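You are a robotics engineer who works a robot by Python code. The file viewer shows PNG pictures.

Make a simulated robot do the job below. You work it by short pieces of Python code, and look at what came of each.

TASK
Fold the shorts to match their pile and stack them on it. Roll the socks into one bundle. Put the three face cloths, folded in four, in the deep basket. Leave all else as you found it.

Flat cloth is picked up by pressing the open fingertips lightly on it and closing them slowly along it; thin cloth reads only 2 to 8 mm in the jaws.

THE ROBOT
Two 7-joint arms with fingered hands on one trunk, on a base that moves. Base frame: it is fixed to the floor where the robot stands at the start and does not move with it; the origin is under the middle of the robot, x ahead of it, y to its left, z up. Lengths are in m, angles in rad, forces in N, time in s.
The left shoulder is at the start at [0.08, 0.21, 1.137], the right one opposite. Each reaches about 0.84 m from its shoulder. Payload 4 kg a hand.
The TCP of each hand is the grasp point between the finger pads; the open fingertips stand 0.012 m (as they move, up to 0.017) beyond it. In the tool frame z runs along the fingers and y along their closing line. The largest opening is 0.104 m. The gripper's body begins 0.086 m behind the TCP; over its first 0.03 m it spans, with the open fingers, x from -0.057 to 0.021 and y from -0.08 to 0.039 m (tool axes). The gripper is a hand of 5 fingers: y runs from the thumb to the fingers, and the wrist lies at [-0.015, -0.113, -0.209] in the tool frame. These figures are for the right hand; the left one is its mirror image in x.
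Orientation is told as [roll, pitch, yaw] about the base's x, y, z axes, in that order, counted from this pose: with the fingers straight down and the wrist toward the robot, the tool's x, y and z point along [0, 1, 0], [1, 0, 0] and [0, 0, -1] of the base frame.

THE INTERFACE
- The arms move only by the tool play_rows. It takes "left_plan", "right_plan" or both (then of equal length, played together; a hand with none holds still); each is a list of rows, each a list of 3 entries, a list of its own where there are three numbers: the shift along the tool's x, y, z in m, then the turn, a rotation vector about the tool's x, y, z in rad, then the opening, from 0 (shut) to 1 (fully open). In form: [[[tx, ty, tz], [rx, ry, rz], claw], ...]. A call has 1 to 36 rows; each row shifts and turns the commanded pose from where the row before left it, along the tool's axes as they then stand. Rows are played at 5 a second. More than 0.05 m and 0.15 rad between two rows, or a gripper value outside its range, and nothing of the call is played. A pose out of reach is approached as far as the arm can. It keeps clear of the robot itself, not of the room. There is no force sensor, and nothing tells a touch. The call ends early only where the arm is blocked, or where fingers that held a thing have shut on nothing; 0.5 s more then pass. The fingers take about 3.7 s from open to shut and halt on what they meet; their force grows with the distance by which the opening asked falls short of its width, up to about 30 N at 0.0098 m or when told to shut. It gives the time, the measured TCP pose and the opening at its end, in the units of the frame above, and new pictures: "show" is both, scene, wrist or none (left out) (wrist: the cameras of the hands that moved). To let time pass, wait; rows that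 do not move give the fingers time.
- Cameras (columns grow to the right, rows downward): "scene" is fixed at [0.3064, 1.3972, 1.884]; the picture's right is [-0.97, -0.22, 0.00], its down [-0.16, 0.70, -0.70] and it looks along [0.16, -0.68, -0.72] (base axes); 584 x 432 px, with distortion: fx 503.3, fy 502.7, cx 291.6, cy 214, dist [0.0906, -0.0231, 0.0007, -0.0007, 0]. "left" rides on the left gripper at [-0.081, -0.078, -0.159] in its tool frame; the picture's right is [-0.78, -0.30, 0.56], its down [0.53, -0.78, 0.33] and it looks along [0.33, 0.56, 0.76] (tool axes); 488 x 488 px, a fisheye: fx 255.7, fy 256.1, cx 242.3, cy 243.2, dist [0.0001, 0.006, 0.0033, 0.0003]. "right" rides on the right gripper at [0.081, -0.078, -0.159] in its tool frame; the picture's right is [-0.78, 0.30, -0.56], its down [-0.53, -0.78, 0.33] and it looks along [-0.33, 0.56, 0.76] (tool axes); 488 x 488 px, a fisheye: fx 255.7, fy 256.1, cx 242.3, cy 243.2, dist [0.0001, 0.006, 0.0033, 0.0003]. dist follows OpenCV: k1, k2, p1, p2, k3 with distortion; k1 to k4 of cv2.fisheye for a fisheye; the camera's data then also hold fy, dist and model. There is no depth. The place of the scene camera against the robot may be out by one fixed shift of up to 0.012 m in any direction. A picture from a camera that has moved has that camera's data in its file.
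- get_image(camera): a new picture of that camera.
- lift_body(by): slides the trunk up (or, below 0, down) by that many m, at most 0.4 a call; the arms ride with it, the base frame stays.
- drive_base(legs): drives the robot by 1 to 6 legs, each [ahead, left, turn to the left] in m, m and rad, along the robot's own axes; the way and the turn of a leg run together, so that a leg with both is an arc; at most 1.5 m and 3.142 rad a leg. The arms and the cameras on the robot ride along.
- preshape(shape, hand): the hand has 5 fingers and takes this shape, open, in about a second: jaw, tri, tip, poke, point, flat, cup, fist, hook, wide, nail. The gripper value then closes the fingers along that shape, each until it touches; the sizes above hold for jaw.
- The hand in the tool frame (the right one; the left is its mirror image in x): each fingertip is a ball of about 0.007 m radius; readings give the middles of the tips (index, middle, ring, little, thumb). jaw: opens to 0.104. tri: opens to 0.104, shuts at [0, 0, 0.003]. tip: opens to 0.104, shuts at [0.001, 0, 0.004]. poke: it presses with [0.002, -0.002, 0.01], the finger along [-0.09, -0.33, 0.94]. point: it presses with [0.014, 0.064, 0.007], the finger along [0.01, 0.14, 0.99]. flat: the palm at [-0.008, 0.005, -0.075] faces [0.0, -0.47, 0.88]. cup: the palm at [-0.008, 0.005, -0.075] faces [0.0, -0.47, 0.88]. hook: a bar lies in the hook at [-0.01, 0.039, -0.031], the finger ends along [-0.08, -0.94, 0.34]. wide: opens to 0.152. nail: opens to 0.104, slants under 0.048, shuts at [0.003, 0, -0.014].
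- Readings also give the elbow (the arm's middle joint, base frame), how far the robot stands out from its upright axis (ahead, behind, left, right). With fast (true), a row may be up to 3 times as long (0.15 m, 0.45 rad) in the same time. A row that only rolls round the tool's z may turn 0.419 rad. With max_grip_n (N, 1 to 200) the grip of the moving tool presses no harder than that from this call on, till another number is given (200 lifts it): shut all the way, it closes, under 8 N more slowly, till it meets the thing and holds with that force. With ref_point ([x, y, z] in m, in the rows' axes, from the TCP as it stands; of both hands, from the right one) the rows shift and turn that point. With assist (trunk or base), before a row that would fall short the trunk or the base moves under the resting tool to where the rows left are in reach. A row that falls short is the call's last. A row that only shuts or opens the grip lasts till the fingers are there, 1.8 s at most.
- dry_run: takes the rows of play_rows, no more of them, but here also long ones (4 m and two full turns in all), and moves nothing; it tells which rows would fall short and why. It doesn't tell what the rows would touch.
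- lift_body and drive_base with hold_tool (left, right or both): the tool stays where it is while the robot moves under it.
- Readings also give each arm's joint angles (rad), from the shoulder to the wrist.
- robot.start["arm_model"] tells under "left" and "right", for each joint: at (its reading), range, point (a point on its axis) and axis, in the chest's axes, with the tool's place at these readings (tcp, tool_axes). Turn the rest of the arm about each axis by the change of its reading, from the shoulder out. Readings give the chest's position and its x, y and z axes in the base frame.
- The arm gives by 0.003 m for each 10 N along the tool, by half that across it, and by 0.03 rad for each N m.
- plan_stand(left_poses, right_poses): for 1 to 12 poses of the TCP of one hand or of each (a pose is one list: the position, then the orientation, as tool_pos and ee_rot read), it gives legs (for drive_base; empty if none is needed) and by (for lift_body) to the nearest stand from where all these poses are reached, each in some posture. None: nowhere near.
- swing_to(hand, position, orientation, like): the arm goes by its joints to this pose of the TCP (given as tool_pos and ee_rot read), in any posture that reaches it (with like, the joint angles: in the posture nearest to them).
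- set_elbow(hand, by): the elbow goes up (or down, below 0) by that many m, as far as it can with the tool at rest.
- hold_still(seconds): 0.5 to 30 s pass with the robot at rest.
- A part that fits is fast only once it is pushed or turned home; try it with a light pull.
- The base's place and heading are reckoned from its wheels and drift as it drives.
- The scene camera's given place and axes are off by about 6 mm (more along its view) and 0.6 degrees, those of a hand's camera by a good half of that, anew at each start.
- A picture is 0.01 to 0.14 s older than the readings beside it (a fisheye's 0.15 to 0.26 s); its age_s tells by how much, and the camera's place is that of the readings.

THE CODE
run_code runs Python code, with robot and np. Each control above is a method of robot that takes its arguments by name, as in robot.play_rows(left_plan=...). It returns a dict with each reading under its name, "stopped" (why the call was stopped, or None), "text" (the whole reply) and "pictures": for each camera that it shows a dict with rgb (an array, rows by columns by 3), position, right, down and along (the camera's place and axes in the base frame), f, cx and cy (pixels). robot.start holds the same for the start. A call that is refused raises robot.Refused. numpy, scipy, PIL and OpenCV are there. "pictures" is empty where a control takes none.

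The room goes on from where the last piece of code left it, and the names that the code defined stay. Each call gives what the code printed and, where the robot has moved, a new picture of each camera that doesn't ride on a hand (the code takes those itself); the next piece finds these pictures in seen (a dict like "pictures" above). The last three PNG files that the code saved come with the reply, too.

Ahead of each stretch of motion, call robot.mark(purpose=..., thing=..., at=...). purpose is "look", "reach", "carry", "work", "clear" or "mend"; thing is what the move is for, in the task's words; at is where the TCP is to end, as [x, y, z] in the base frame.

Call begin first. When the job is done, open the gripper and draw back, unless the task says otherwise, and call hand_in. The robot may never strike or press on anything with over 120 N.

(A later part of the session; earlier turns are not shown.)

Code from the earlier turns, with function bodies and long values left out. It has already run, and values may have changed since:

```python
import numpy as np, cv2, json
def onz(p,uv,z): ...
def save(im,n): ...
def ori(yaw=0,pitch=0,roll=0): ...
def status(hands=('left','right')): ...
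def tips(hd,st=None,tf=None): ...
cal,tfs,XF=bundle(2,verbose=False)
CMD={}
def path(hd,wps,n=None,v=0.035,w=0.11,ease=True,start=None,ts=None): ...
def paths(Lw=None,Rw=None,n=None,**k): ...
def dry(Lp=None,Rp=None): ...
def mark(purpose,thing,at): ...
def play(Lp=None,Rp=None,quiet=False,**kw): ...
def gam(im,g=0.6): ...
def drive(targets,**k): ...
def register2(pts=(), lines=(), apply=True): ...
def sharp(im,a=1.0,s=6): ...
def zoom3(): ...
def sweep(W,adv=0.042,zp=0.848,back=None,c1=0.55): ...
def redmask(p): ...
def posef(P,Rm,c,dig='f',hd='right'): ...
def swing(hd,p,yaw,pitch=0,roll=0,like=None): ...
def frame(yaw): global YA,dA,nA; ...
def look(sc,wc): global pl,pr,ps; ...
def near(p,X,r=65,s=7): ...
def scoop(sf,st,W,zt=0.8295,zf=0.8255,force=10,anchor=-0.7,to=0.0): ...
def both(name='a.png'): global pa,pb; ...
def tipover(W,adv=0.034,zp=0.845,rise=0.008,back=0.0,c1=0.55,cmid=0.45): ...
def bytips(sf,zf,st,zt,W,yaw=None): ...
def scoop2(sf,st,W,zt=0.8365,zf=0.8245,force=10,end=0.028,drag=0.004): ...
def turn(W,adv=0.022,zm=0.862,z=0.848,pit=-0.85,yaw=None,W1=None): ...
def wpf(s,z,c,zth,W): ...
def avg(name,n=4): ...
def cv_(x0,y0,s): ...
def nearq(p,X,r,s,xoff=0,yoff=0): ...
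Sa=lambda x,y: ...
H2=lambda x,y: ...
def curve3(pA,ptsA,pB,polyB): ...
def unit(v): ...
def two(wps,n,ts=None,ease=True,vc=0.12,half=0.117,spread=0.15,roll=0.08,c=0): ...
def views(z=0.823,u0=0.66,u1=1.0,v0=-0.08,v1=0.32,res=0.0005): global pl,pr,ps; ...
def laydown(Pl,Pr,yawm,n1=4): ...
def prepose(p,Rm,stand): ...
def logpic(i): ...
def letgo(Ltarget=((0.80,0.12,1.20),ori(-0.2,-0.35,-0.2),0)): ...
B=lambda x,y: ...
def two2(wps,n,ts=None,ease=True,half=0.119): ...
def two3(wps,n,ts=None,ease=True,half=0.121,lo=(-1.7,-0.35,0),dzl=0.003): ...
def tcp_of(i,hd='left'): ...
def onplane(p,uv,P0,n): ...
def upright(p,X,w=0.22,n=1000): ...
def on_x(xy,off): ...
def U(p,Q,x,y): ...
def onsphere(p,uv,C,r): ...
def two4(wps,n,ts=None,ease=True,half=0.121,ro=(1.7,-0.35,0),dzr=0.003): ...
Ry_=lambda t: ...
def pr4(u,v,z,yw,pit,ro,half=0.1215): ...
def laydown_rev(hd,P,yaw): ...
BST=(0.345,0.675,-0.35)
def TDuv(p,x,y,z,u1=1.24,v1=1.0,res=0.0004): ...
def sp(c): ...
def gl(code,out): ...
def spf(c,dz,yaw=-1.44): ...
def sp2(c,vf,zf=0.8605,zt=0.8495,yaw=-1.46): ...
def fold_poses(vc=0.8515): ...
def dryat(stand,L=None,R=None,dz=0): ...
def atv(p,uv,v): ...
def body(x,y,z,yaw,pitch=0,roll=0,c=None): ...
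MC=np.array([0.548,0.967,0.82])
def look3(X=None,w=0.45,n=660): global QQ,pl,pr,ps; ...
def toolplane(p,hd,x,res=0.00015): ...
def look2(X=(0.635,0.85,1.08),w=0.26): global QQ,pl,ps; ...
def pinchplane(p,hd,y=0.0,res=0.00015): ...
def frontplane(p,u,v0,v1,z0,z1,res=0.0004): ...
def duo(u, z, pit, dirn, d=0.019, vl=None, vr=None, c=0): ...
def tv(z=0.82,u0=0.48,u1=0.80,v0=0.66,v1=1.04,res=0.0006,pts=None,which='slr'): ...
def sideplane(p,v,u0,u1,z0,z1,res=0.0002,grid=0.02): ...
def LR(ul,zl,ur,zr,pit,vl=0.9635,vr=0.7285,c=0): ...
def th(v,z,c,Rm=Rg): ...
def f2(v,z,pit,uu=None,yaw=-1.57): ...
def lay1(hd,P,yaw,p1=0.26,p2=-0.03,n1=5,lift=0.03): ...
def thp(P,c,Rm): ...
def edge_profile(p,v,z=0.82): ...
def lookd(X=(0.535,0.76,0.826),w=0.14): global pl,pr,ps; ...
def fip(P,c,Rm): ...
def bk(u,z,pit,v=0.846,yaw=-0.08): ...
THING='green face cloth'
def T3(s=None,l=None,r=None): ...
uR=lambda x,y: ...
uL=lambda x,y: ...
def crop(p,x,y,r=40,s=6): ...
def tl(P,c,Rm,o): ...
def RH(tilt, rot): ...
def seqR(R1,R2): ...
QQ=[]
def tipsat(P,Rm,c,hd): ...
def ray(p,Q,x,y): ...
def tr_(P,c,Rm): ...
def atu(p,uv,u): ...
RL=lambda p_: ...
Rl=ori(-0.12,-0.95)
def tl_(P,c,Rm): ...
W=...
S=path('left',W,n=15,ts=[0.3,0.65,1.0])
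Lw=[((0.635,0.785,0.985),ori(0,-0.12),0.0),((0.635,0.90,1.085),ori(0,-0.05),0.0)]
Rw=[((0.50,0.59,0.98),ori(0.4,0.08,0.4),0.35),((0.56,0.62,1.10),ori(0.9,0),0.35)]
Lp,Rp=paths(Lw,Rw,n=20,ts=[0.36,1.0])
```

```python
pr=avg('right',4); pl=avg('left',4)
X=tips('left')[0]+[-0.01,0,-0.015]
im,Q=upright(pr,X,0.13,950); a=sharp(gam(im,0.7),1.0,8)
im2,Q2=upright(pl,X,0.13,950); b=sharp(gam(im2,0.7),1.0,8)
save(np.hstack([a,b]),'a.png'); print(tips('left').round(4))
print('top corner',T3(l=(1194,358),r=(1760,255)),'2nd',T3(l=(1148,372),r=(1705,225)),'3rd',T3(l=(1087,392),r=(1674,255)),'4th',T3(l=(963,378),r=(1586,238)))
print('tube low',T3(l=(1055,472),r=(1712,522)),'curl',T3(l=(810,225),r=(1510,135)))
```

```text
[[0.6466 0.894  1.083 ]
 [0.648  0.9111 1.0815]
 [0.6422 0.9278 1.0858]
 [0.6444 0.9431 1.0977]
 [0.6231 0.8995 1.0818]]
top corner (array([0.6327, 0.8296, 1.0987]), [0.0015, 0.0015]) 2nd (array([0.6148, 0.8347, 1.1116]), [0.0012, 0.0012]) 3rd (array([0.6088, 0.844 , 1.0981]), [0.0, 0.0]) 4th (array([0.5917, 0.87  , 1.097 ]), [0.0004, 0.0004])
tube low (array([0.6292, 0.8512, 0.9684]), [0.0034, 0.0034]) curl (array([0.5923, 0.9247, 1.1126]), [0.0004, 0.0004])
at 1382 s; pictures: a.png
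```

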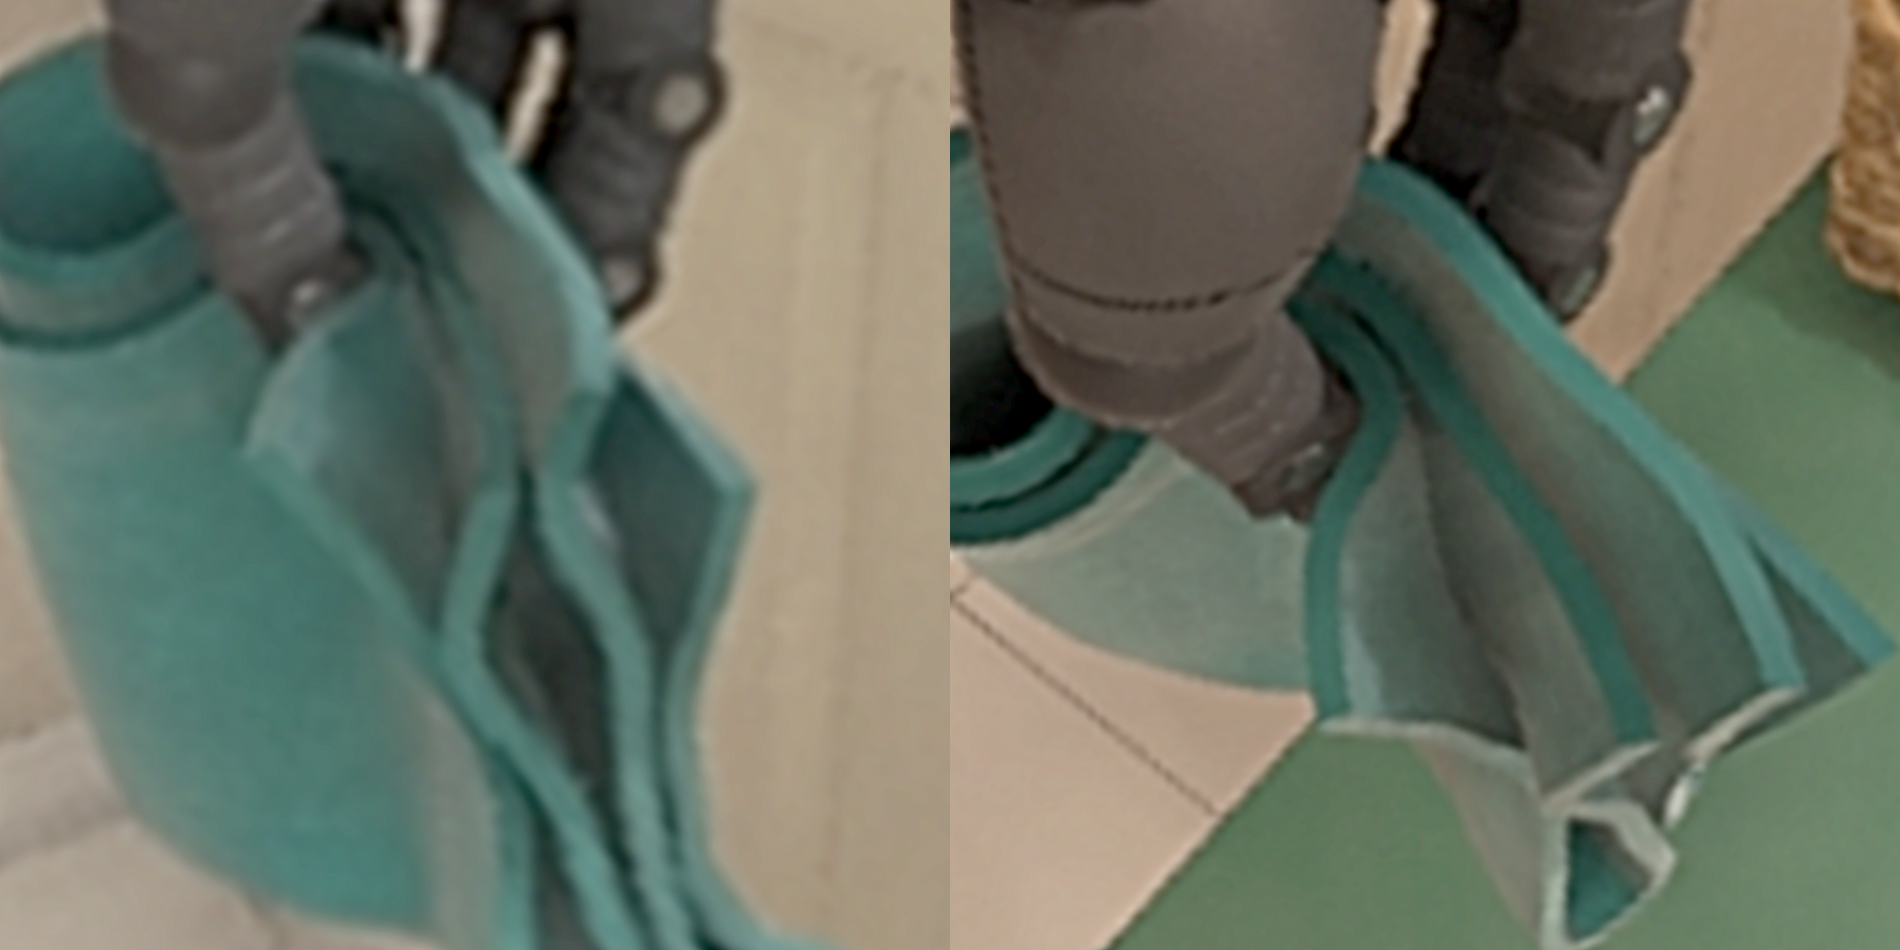

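```python
mark('carry',THING,(0.88,0.54,1.085))
drive([BST])
status()
look3((0.9,0.6,0.95),0.6)
```

```text
t 1385.4 stopped None base [ 0.3343  0.675  -0.3384  1.1752]
  left [0.8704 0.5391 1.0847] rpy [ 0.002 -0.049 -0.354] gap 0.0099 elbow [0.78 0.85 1.13] q [ 0.31  1.47 -1.03  1.6   0.8  -1.78  0.97]
  right [0.7025 0.3026 1.0995] rpy [ 0.005 -0.003  0.552] gap 0.036 elbow [0.34 0.15 1.19] q [ 1.14  1.66 -1.15  1.66  1.91 -1.36 -0.31]
at 1386 s; pictures: scene, b.png, a.png
```

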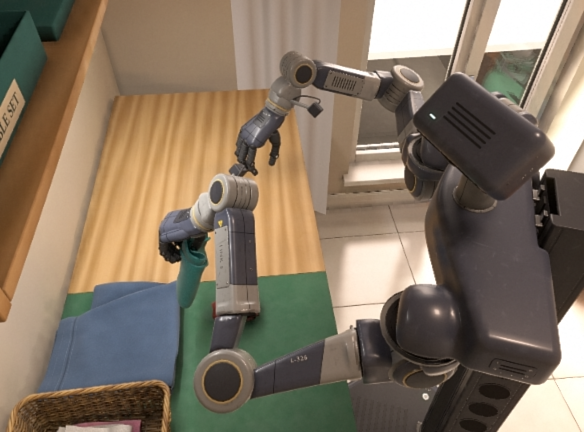

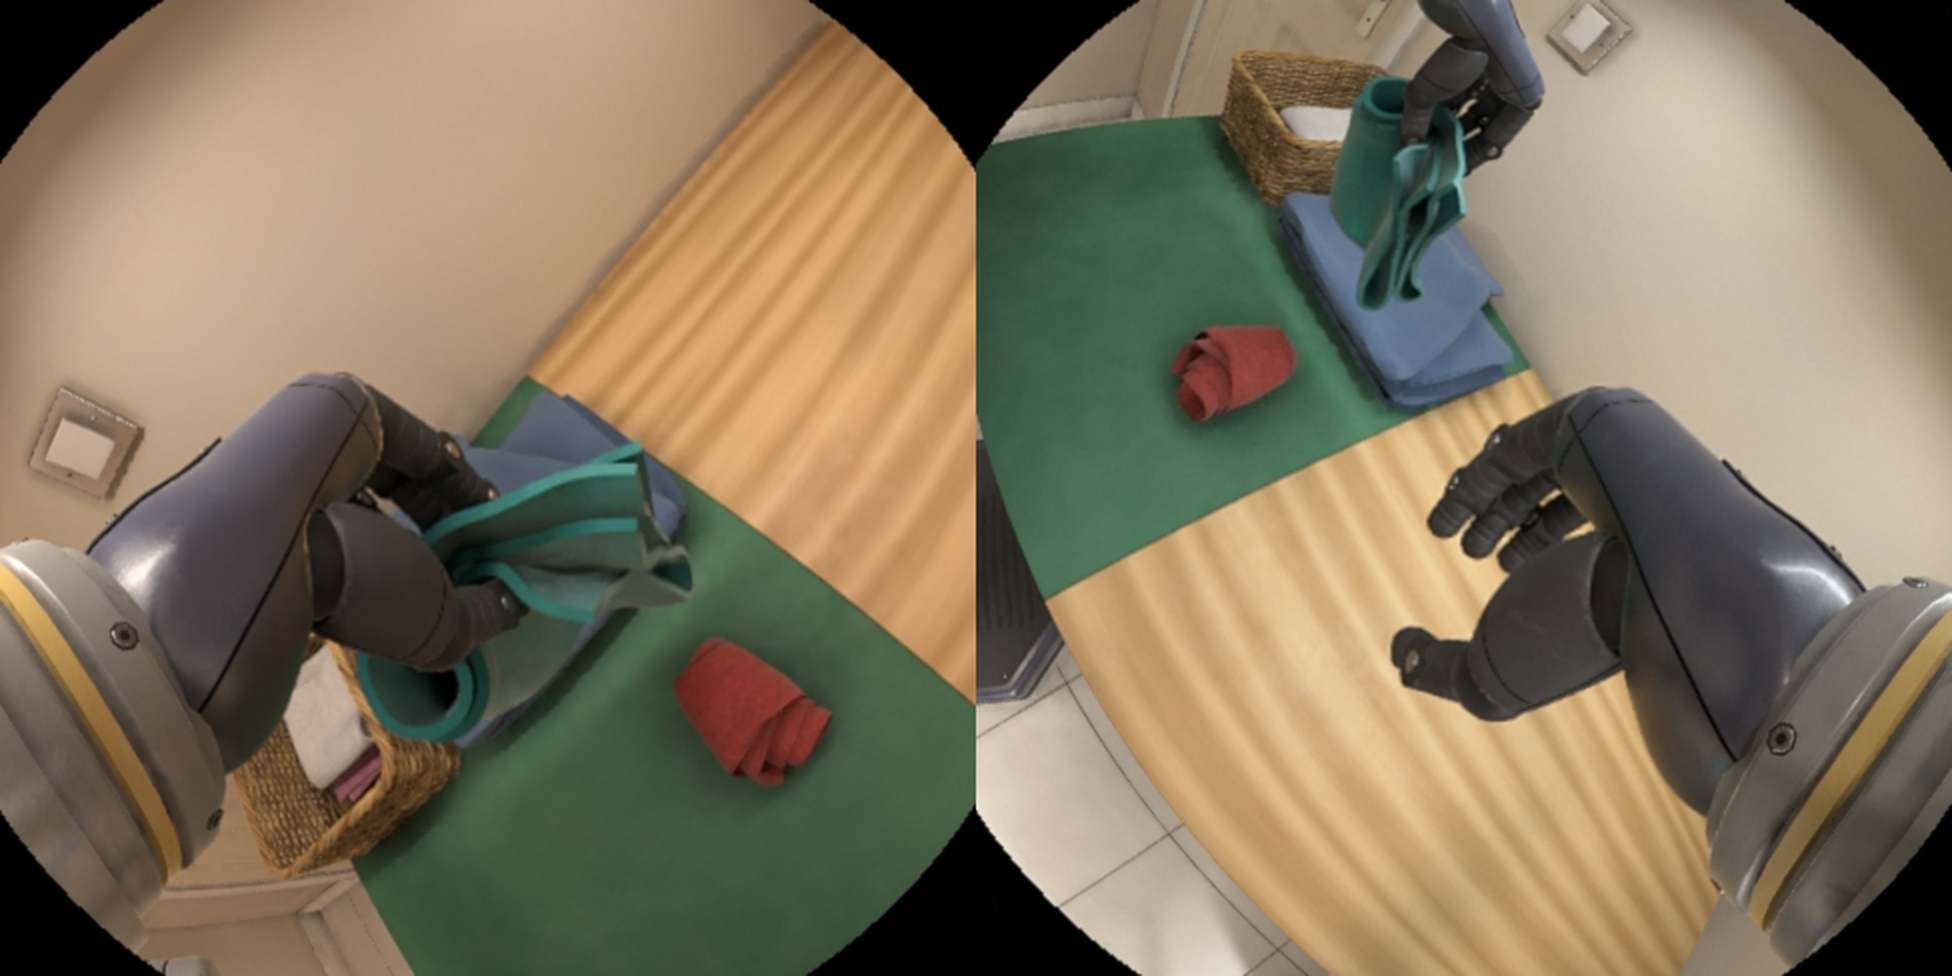

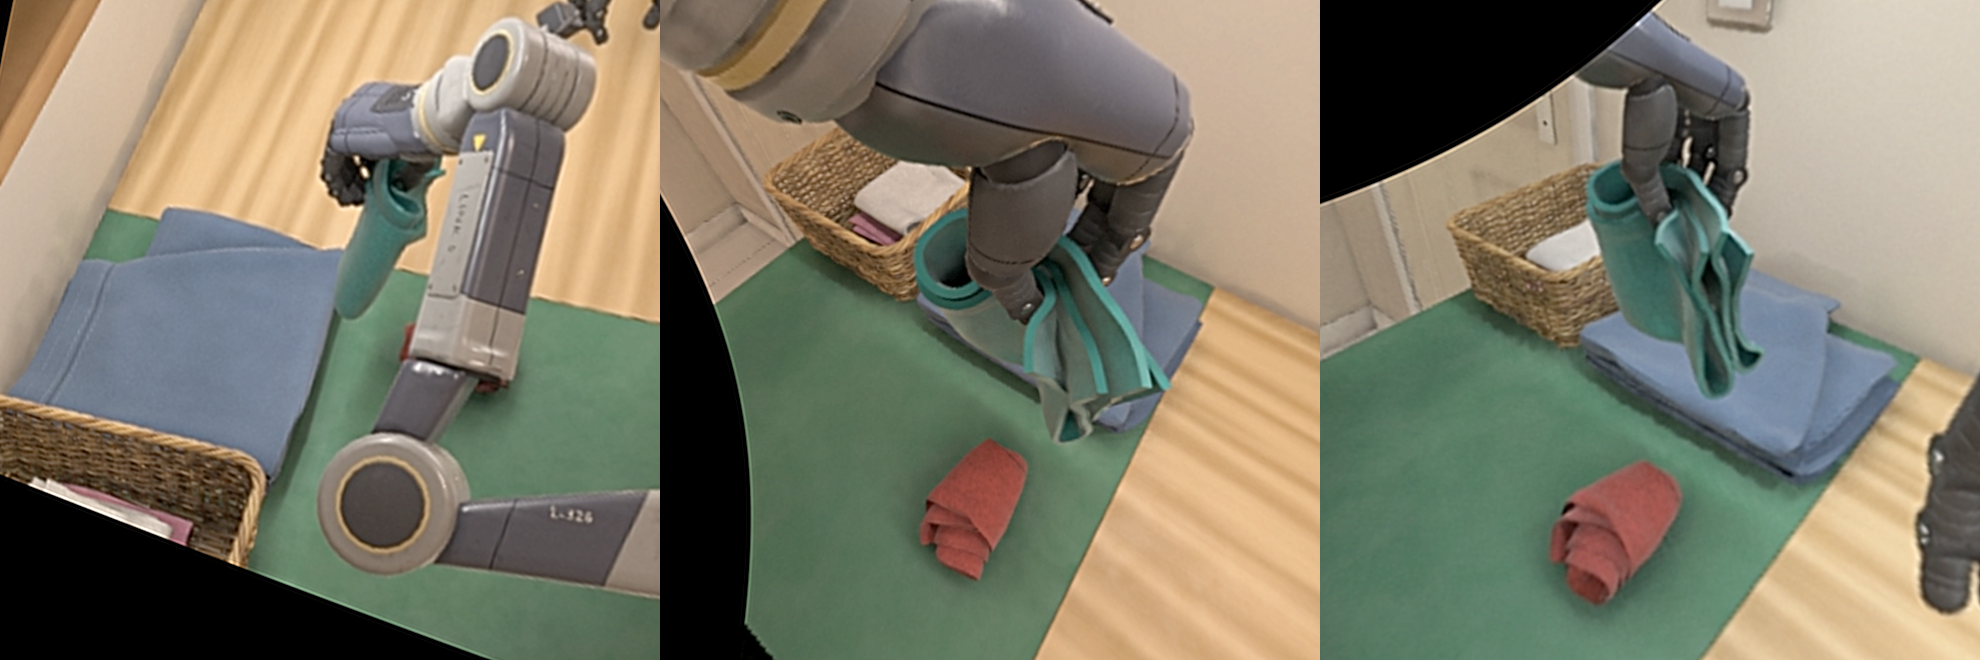

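```python
register2(pts=[(pl,H2(528,376),XF['matf']),(pr,H2(1047-976,599),XF['matn']),(pr,H2(1532-976,368),XF['matf'])],lines=[(pl,H2(700,491),1,0.417,0.82),(pl,H2(850,606),1,0.417,0.82),(pl,H2(972,706),1,0.417,0.82),(pr,H2(1280-976,479),1,0.417,0.82)])
status(); print(CMD['left'][0],CMD['right'][0])
Lw=[((0.93,0.70,1.10),ori(-0.2,-0.02),0.0),((0.995,0.842,1.085),ori(-0.08,0.03),0.0)]
Rw=[((0.80,0.44,1.12),ori(0.7,0.05),0.35),((0.87,0.575,1.12),ori(0.8,0.1),0.35)]
Lp,Rp=paths(Lw,Rw,n=20); dry(Lp,Rp)
```

```text
reg [ 0.0113 -0.0043  0.0182] res [-0.2 -0.1 -0.3 -0.6 -0.6 -0.6  0.8  1.3  0.  -0.6]
t 1385.4 stopped None base [ 0.3372  0.6765 -0.3566  1.1752]
  left [0.8707 0.5309 1.0847] rpy [ 0.002 -0.049 -0.373] gap 0.0099 elbow [0.78 0.85 1.13] q [ 0.31  1.47 -1.03  1.6   0.8  -1.78  0.97]
  right [0.6985 0.2975 1.0995] rpy [ 0.005 -0.003  0.533] gap 0.036 elbow [0.34 0.15 1.19] q [ 1.14  1.66 -1.15  1.66  1.91 -1.36 -0.31]
[0.8701 0.5312 1.0843] [0.6978 0.2983 1.0991]
DRY: every row is in reach
at 1387 s; pictures: scene
```

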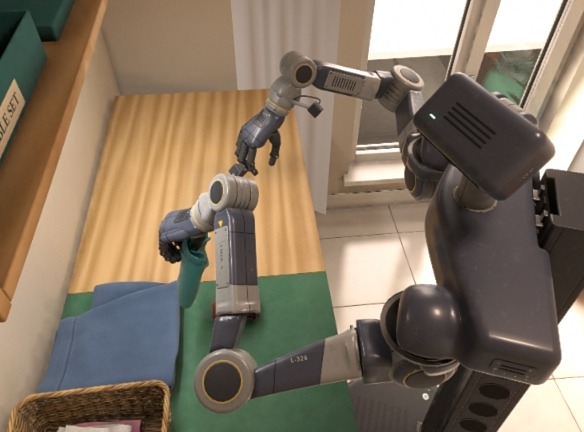

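```python
mark('carry',THING,Lw[-1][0])
play(Lp,Rp)
look3((1.03,0.845,0.93),0.36); status()
```

```text
l t=1392.4 p [0.994  0.8425 1.0859] d(mm) [-1.   0.5  0.9] dR [ 0.002 -0.     0.002] gap 0.0099 tipz [1.0757 1.0741 1.0788 1.0904 1.0761] elb [0.71 1.03 1.12]
r t=1392.4 p [0.868  0.5759 1.1227] d(mm) [-2.   0.9  2.7] dR [ 0.006 -0.003  0.002] gap 0.036 tipz [1.1098 1.1087 1.1127 1.1251 1.1155] elb [0.59 0.31 1.25]
t 1392.4 stopped None base [ 0.3373  0.6765 -0.3566  1.1747]
  left [0.994  0.8425 1.0859] rpy [ 0.002  0.03  -0.078] gap 0.0099 elbow [0.71 1.03 1.12] q [ 1.    1.42 -0.9   1.47  0.96 -1.68  0.49]
  right [0.868  0.5759 1.1227] rpy [0.002 0.094 0.802] gap 0.036 elbow [0.59 0.31 1.25] q [ 0.08  1.86 -1.38  1.02  1.81 -1.33 -0.17]
at 1393 s; pictures: scene, b.png, a.png
```

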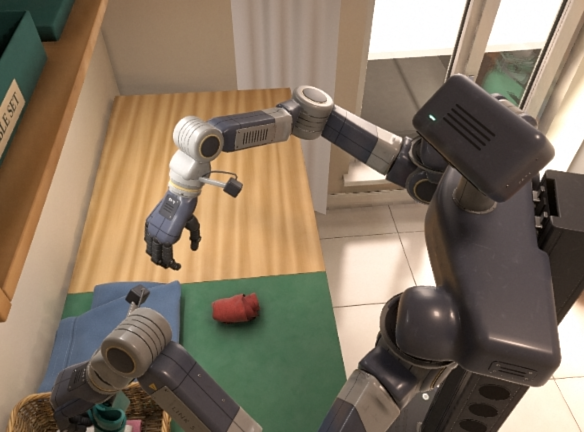

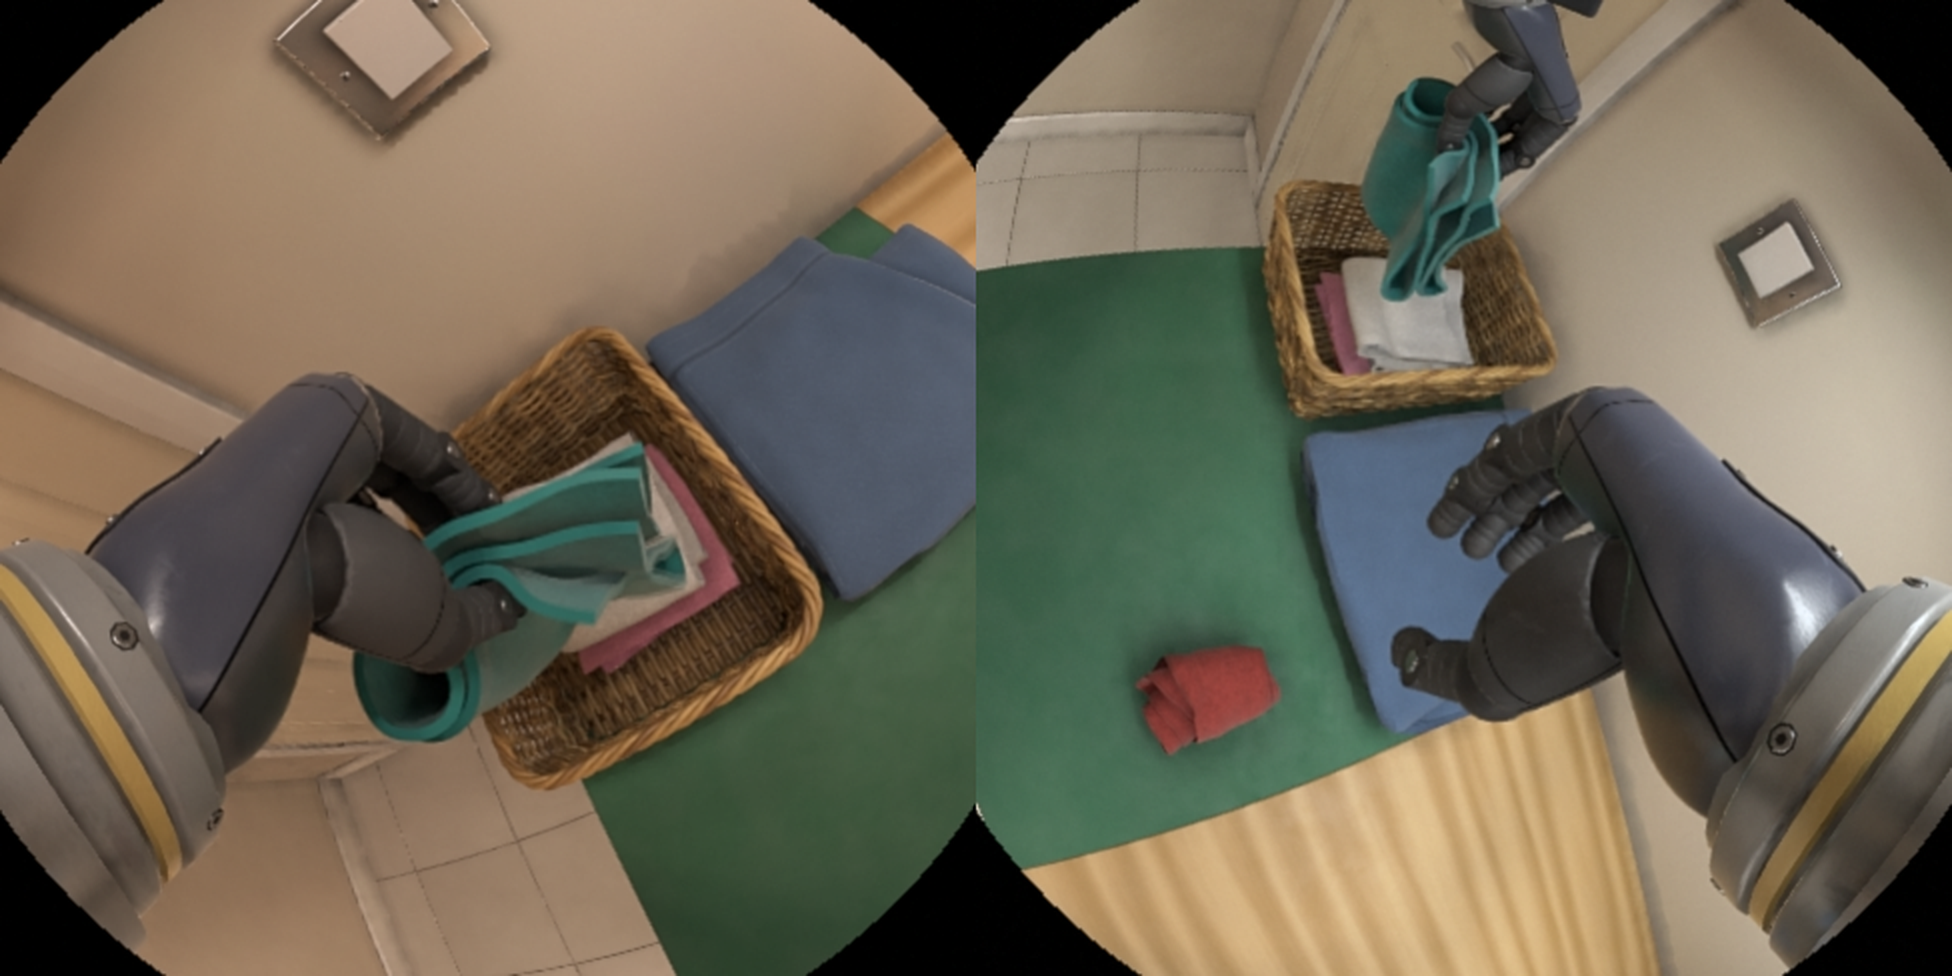

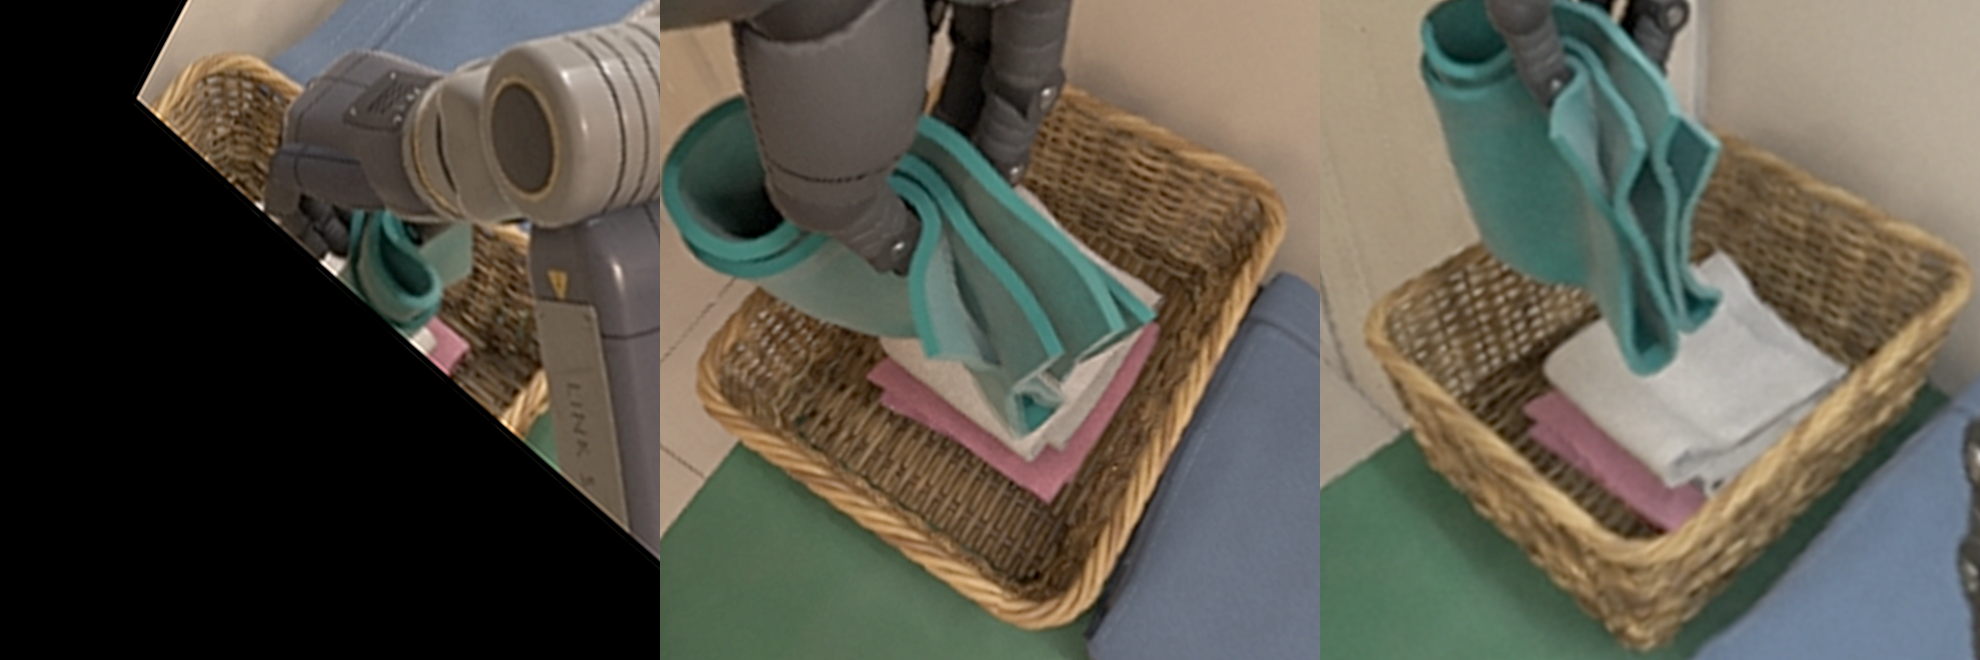

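```python
print('tube low hem',T3(l=(1024,436),r=(1643,374)),T3(l=(1060,400),r=(1700,328)))
print('white near-right',T3(l=(1033,462),r=(1672,480)),'pink',T3(l=(868,378),r=(1523,410)))
print('white far right',T3(l=(1162,300),r=(1845,372)))
for nm,xy in dict(wnl=(1545,368),wfl=(1722,252),wfr=(1845,372),wnr=(1672,480)).items(): print(nm,onz(pr,U(pr,QQ[2],xy[0]-1320,xy[1]),0.862).round(3))
print('fold end',T3(l=(790,300),r=(1487,250)), T3(s=(420,330),r=(1500,262)))
print(pl['position'],pr['position'])
tv(0.862,0.90,1.22,0.72,0.98,0.0005,which='lr')
```

```text
tube low hem (array([0.978 , 0.7959, 0.9717]), [0.0015, 0.0015]) (array([0.9982, 0.7865, 0.992 ]), [0.0034, 0.0034])
white near-right (array([0.9913, 0.7908, 0.8828]), [0.0004, 0.0004]) pink (array([0.9899, 0.9183, 0.837 ]), [0.0, 0.0])
white far right (array([1.1273, 0.7751, 0.8762]), [0.0011, 0.0011])
wnl [[1.009 0.917 0.862]]
wfl [[1.172 0.914 0.862]]
wfr [[1.138 0.782 0.862]]
wnr [[1.003 0.801 0.862]]
fold end (array([0.9786, 0.9211, 0.9729]), [0.0044, 0.0044]) (array([0.958 , 0.8574, 1.0205]), [0.0089, 0.0089])
[0.9118 0.77   1.2446] [0.7698 0.5872 1.2856]
at 1393 s; pictures: a.png
```

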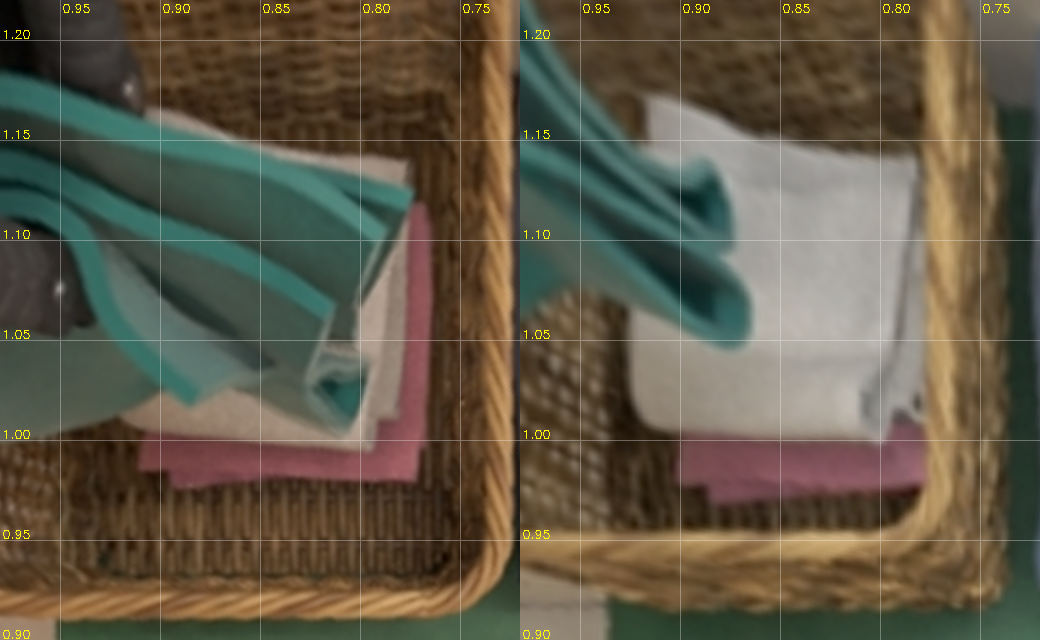

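```python
V=0.843
W=[bk(1.015,1.03,0.08,V),bk(1.027,0.992,0.13,V),bk(1.050,0.968,0.2,V),bk(1.075,0.945,0.26,V)]
S=path('left',W,n=18,ts=[0.3,0.55,0.78,1.0])
full=S+path('left',[bk(1.093,0.915,.28,V),bk(1.100,0.895,.26,V)],start=S[-1])
if dry(full,None):
    mark('carry',THING,(1.10,V,0.89))
    play(S,None)
    look3((1.05,0.845,0.90),0.28); status()
```

```text
DRY: every row is in reach
l t=1398.3 p [1.0746 0.8438 0.9464] d(mm) [-0.4  0.8  1.4] dR [-0.002 -0.007 -0.   ] gap 0.0099 tipz [0.9339 0.932  0.9377 0.9483 0.9393] elb [0.75 0.97 1.1 ]
t 1398.3 stopped None base [ 0.3373  0.6765 -0.3566  1.1744]
  left [1.0746 0.8438 0.9464] rpy [-0.002  0.253 -0.081] gap 0.0099 elbow [0.75 0.97 1.1 ] q [ 0.75  1.34 -1.    0.86  0.92 -1.44  0.24]
  right [0.8677 0.576  1.1221] rpy [0.002 0.094 0.802] gap 0.036 elbow [0.59 0.31 1.25] q [ 0.08  1.86 -1.38  1.03  1.81 -1.33 -0.16]
at 1399 s; pictures: scene, b.png, a.png
```

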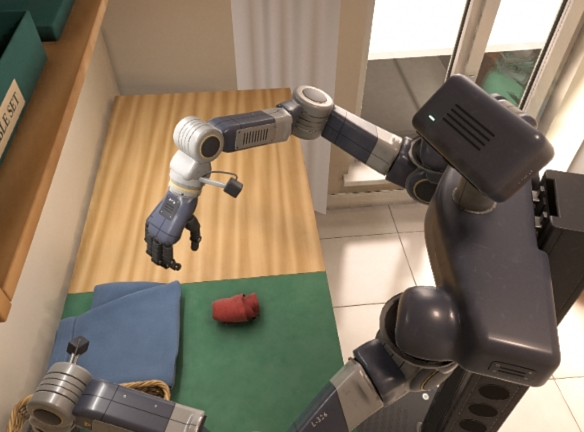

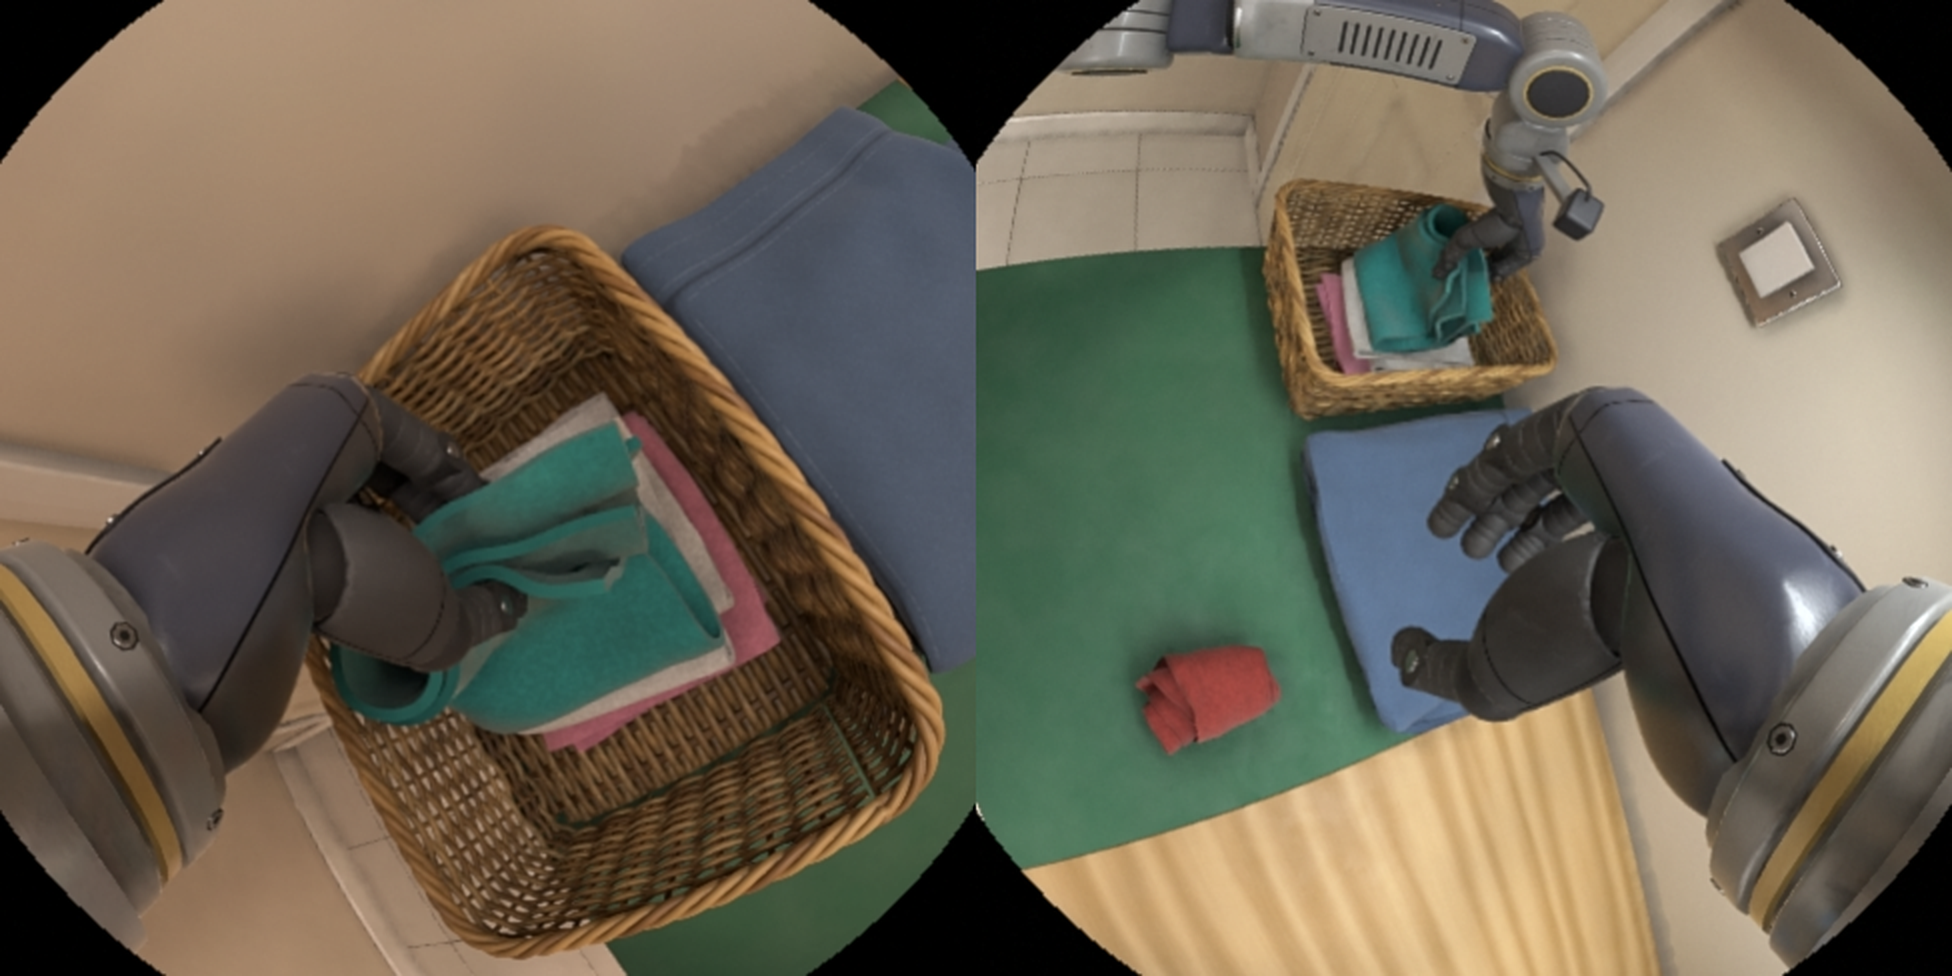

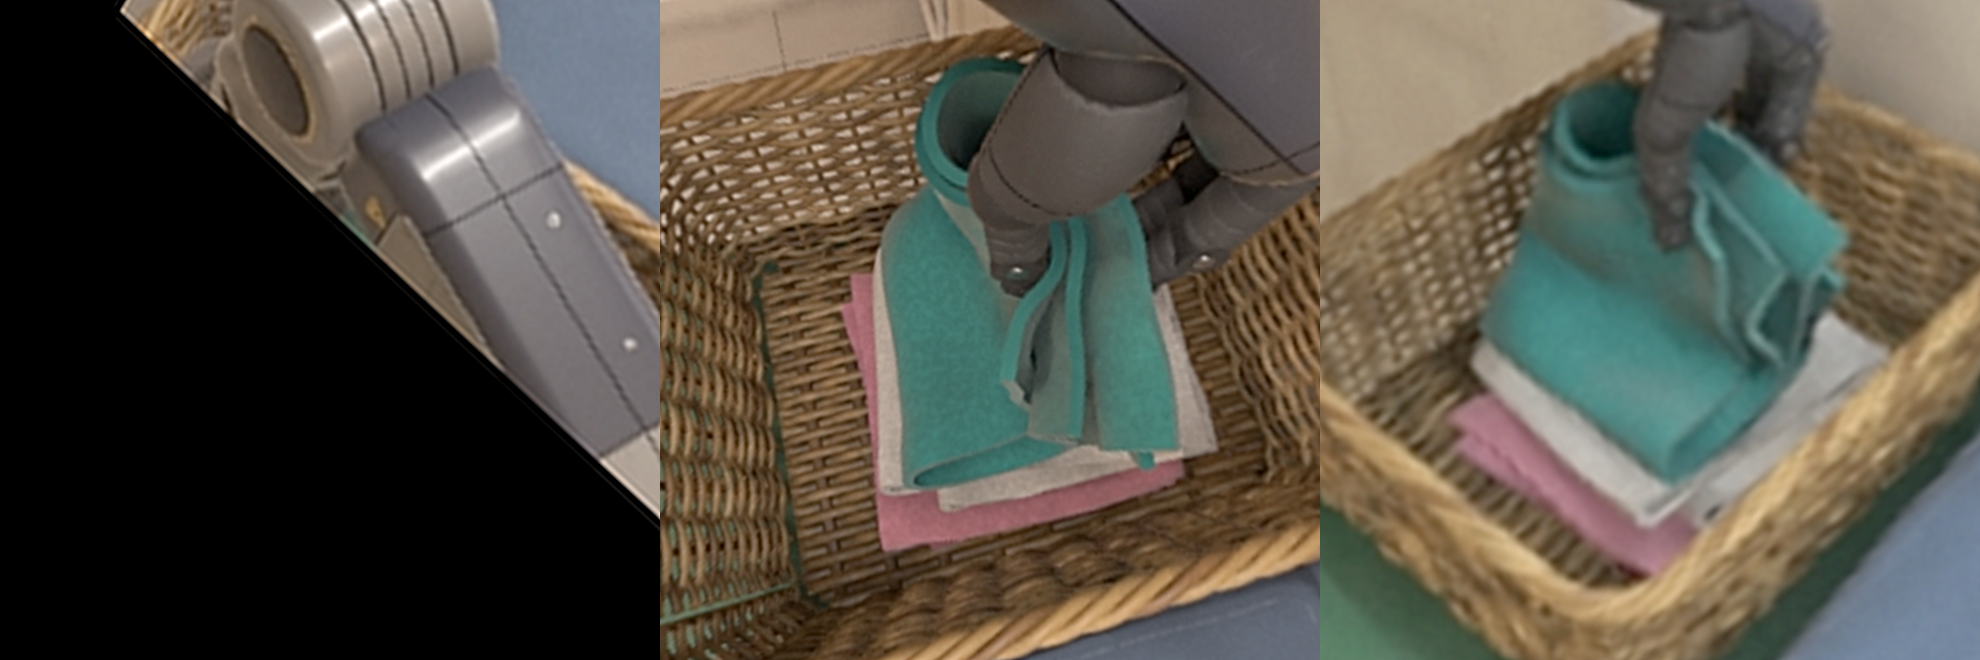

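```python
pr=avg('right',6); pl=avg('left',4)
X=(1.06,0.79,0.90)
im,Q=upright(pr,X,0.17,950); a=sharp(gam(im,0.7),1.2,10)
im2,Q2=upright(pl,X,0.17,950); b=sharp(gam(im2,0.7),1.0,8)
save(np.hstack([a,b]),'a.png')
print('tube',T3(l=(912,482),r=(1675,478)))
```

```text
tube (array([1.0042, 0.7924, 0.8883]), [0.0022, 0.0022])
at 1402 s; pictures: a.png
```

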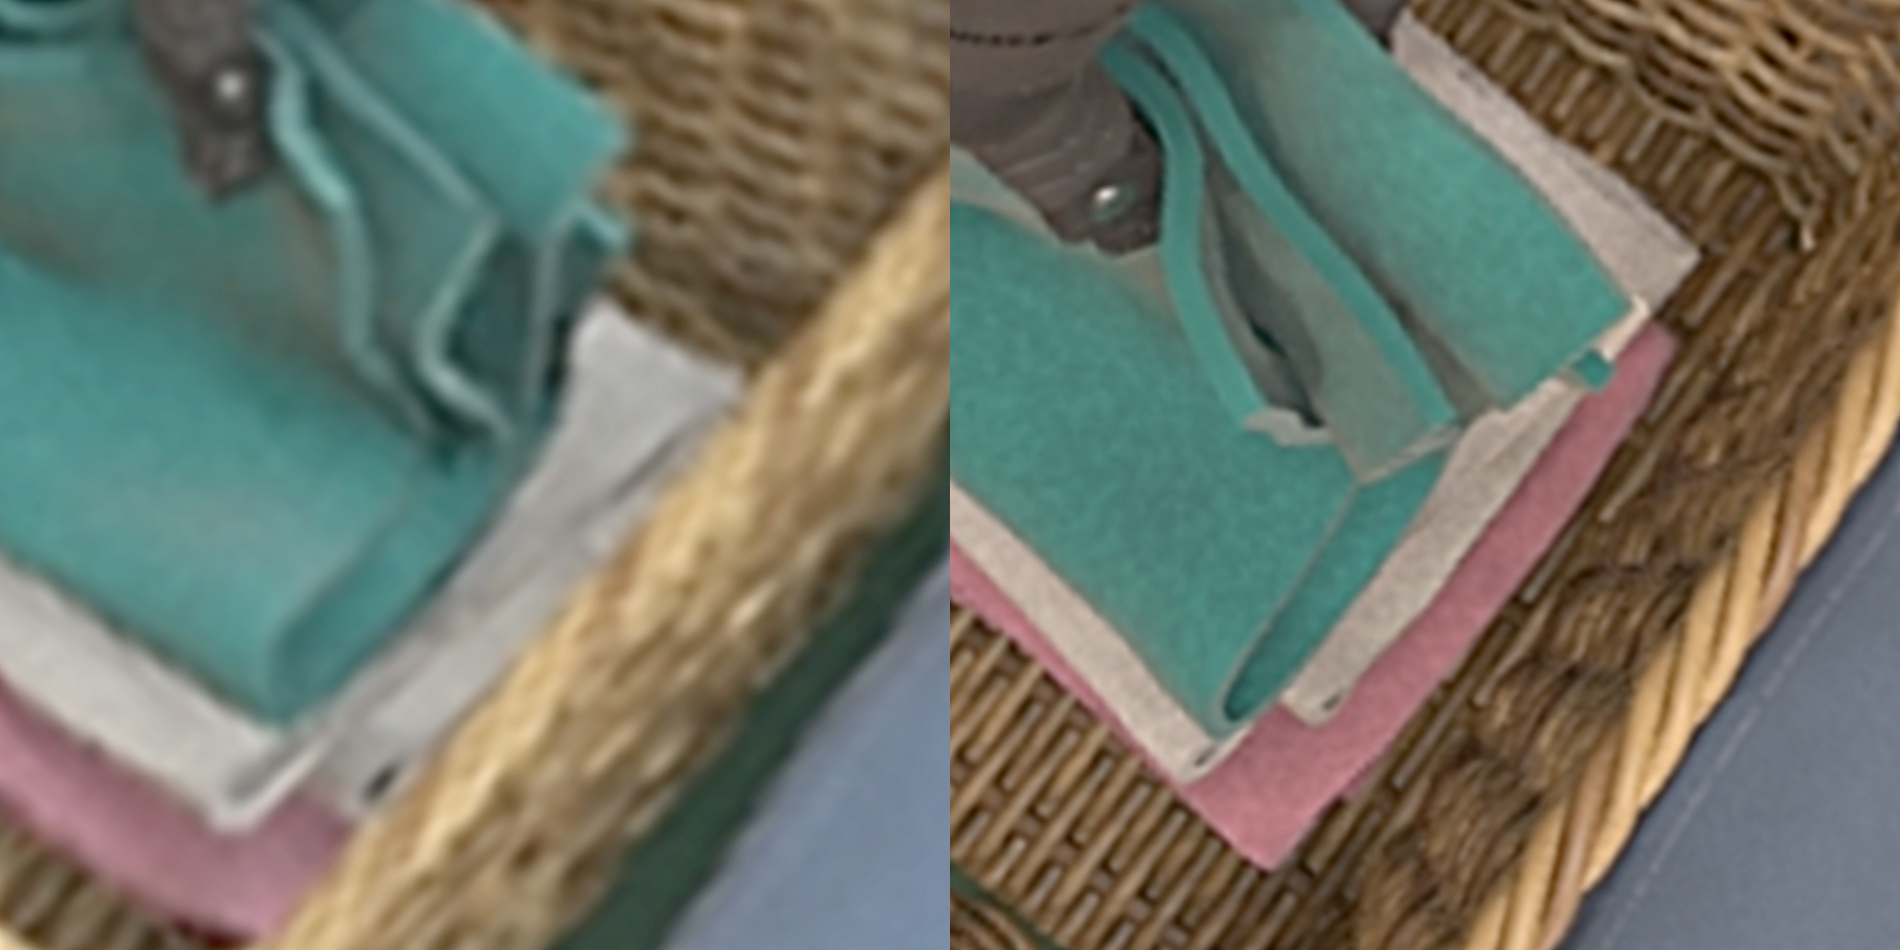

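```python
W=[bk(1.094,0.920,.29,V),bk(1.105,0.897,.29,V)]
S=path('left',W,n=10,ts=[0.5,1.0])
if dry(S,None):
    play(S,None)
    look3((1.07,0.84,0.89),0.24); status(); print(tips('left').round(4))
```

```text
DRY: every row is in reach
l t=1406.5 p [1.1053 0.8437 0.8984] d(mm) [0.3 0.7 1.4] dR [-0.    -0.     0.001] gap 0.0099 tipz [0.8855 0.8836 0.8895 0.8999 0.8917] elb [0.76 0.93 1.1 ]
t 1406.5 stopped None base [ 0.3373  0.6765 -0.3566  1.1744]
  left [1.1053 0.8437 0.8984] rpy [-0.     0.29  -0.079] gap 0.0099 elbow [0.76 0.93 1.1 ] q [ 0.61  1.35 -0.98  0.52  0.92 -1.29  0.11]
  right [0.8676 0.576  1.1222] rpy [0.002 0.094 0.802] gap 0.036 elbow [0.59 0.31 1.25] q [ 0.08  1.86 -1.38  1.03  1.81 -1.33 -0.16]
[[1.1143 0.837  0.8925]
 [1.1165 0.854  0.8906]
 [1.1138 0.8709 0.8965]
 [1.121  0.8858 0.9069]
 [1.093  0.8448 0.8987]]
at 1407 s; pictures: scene, b.png, a.png
```

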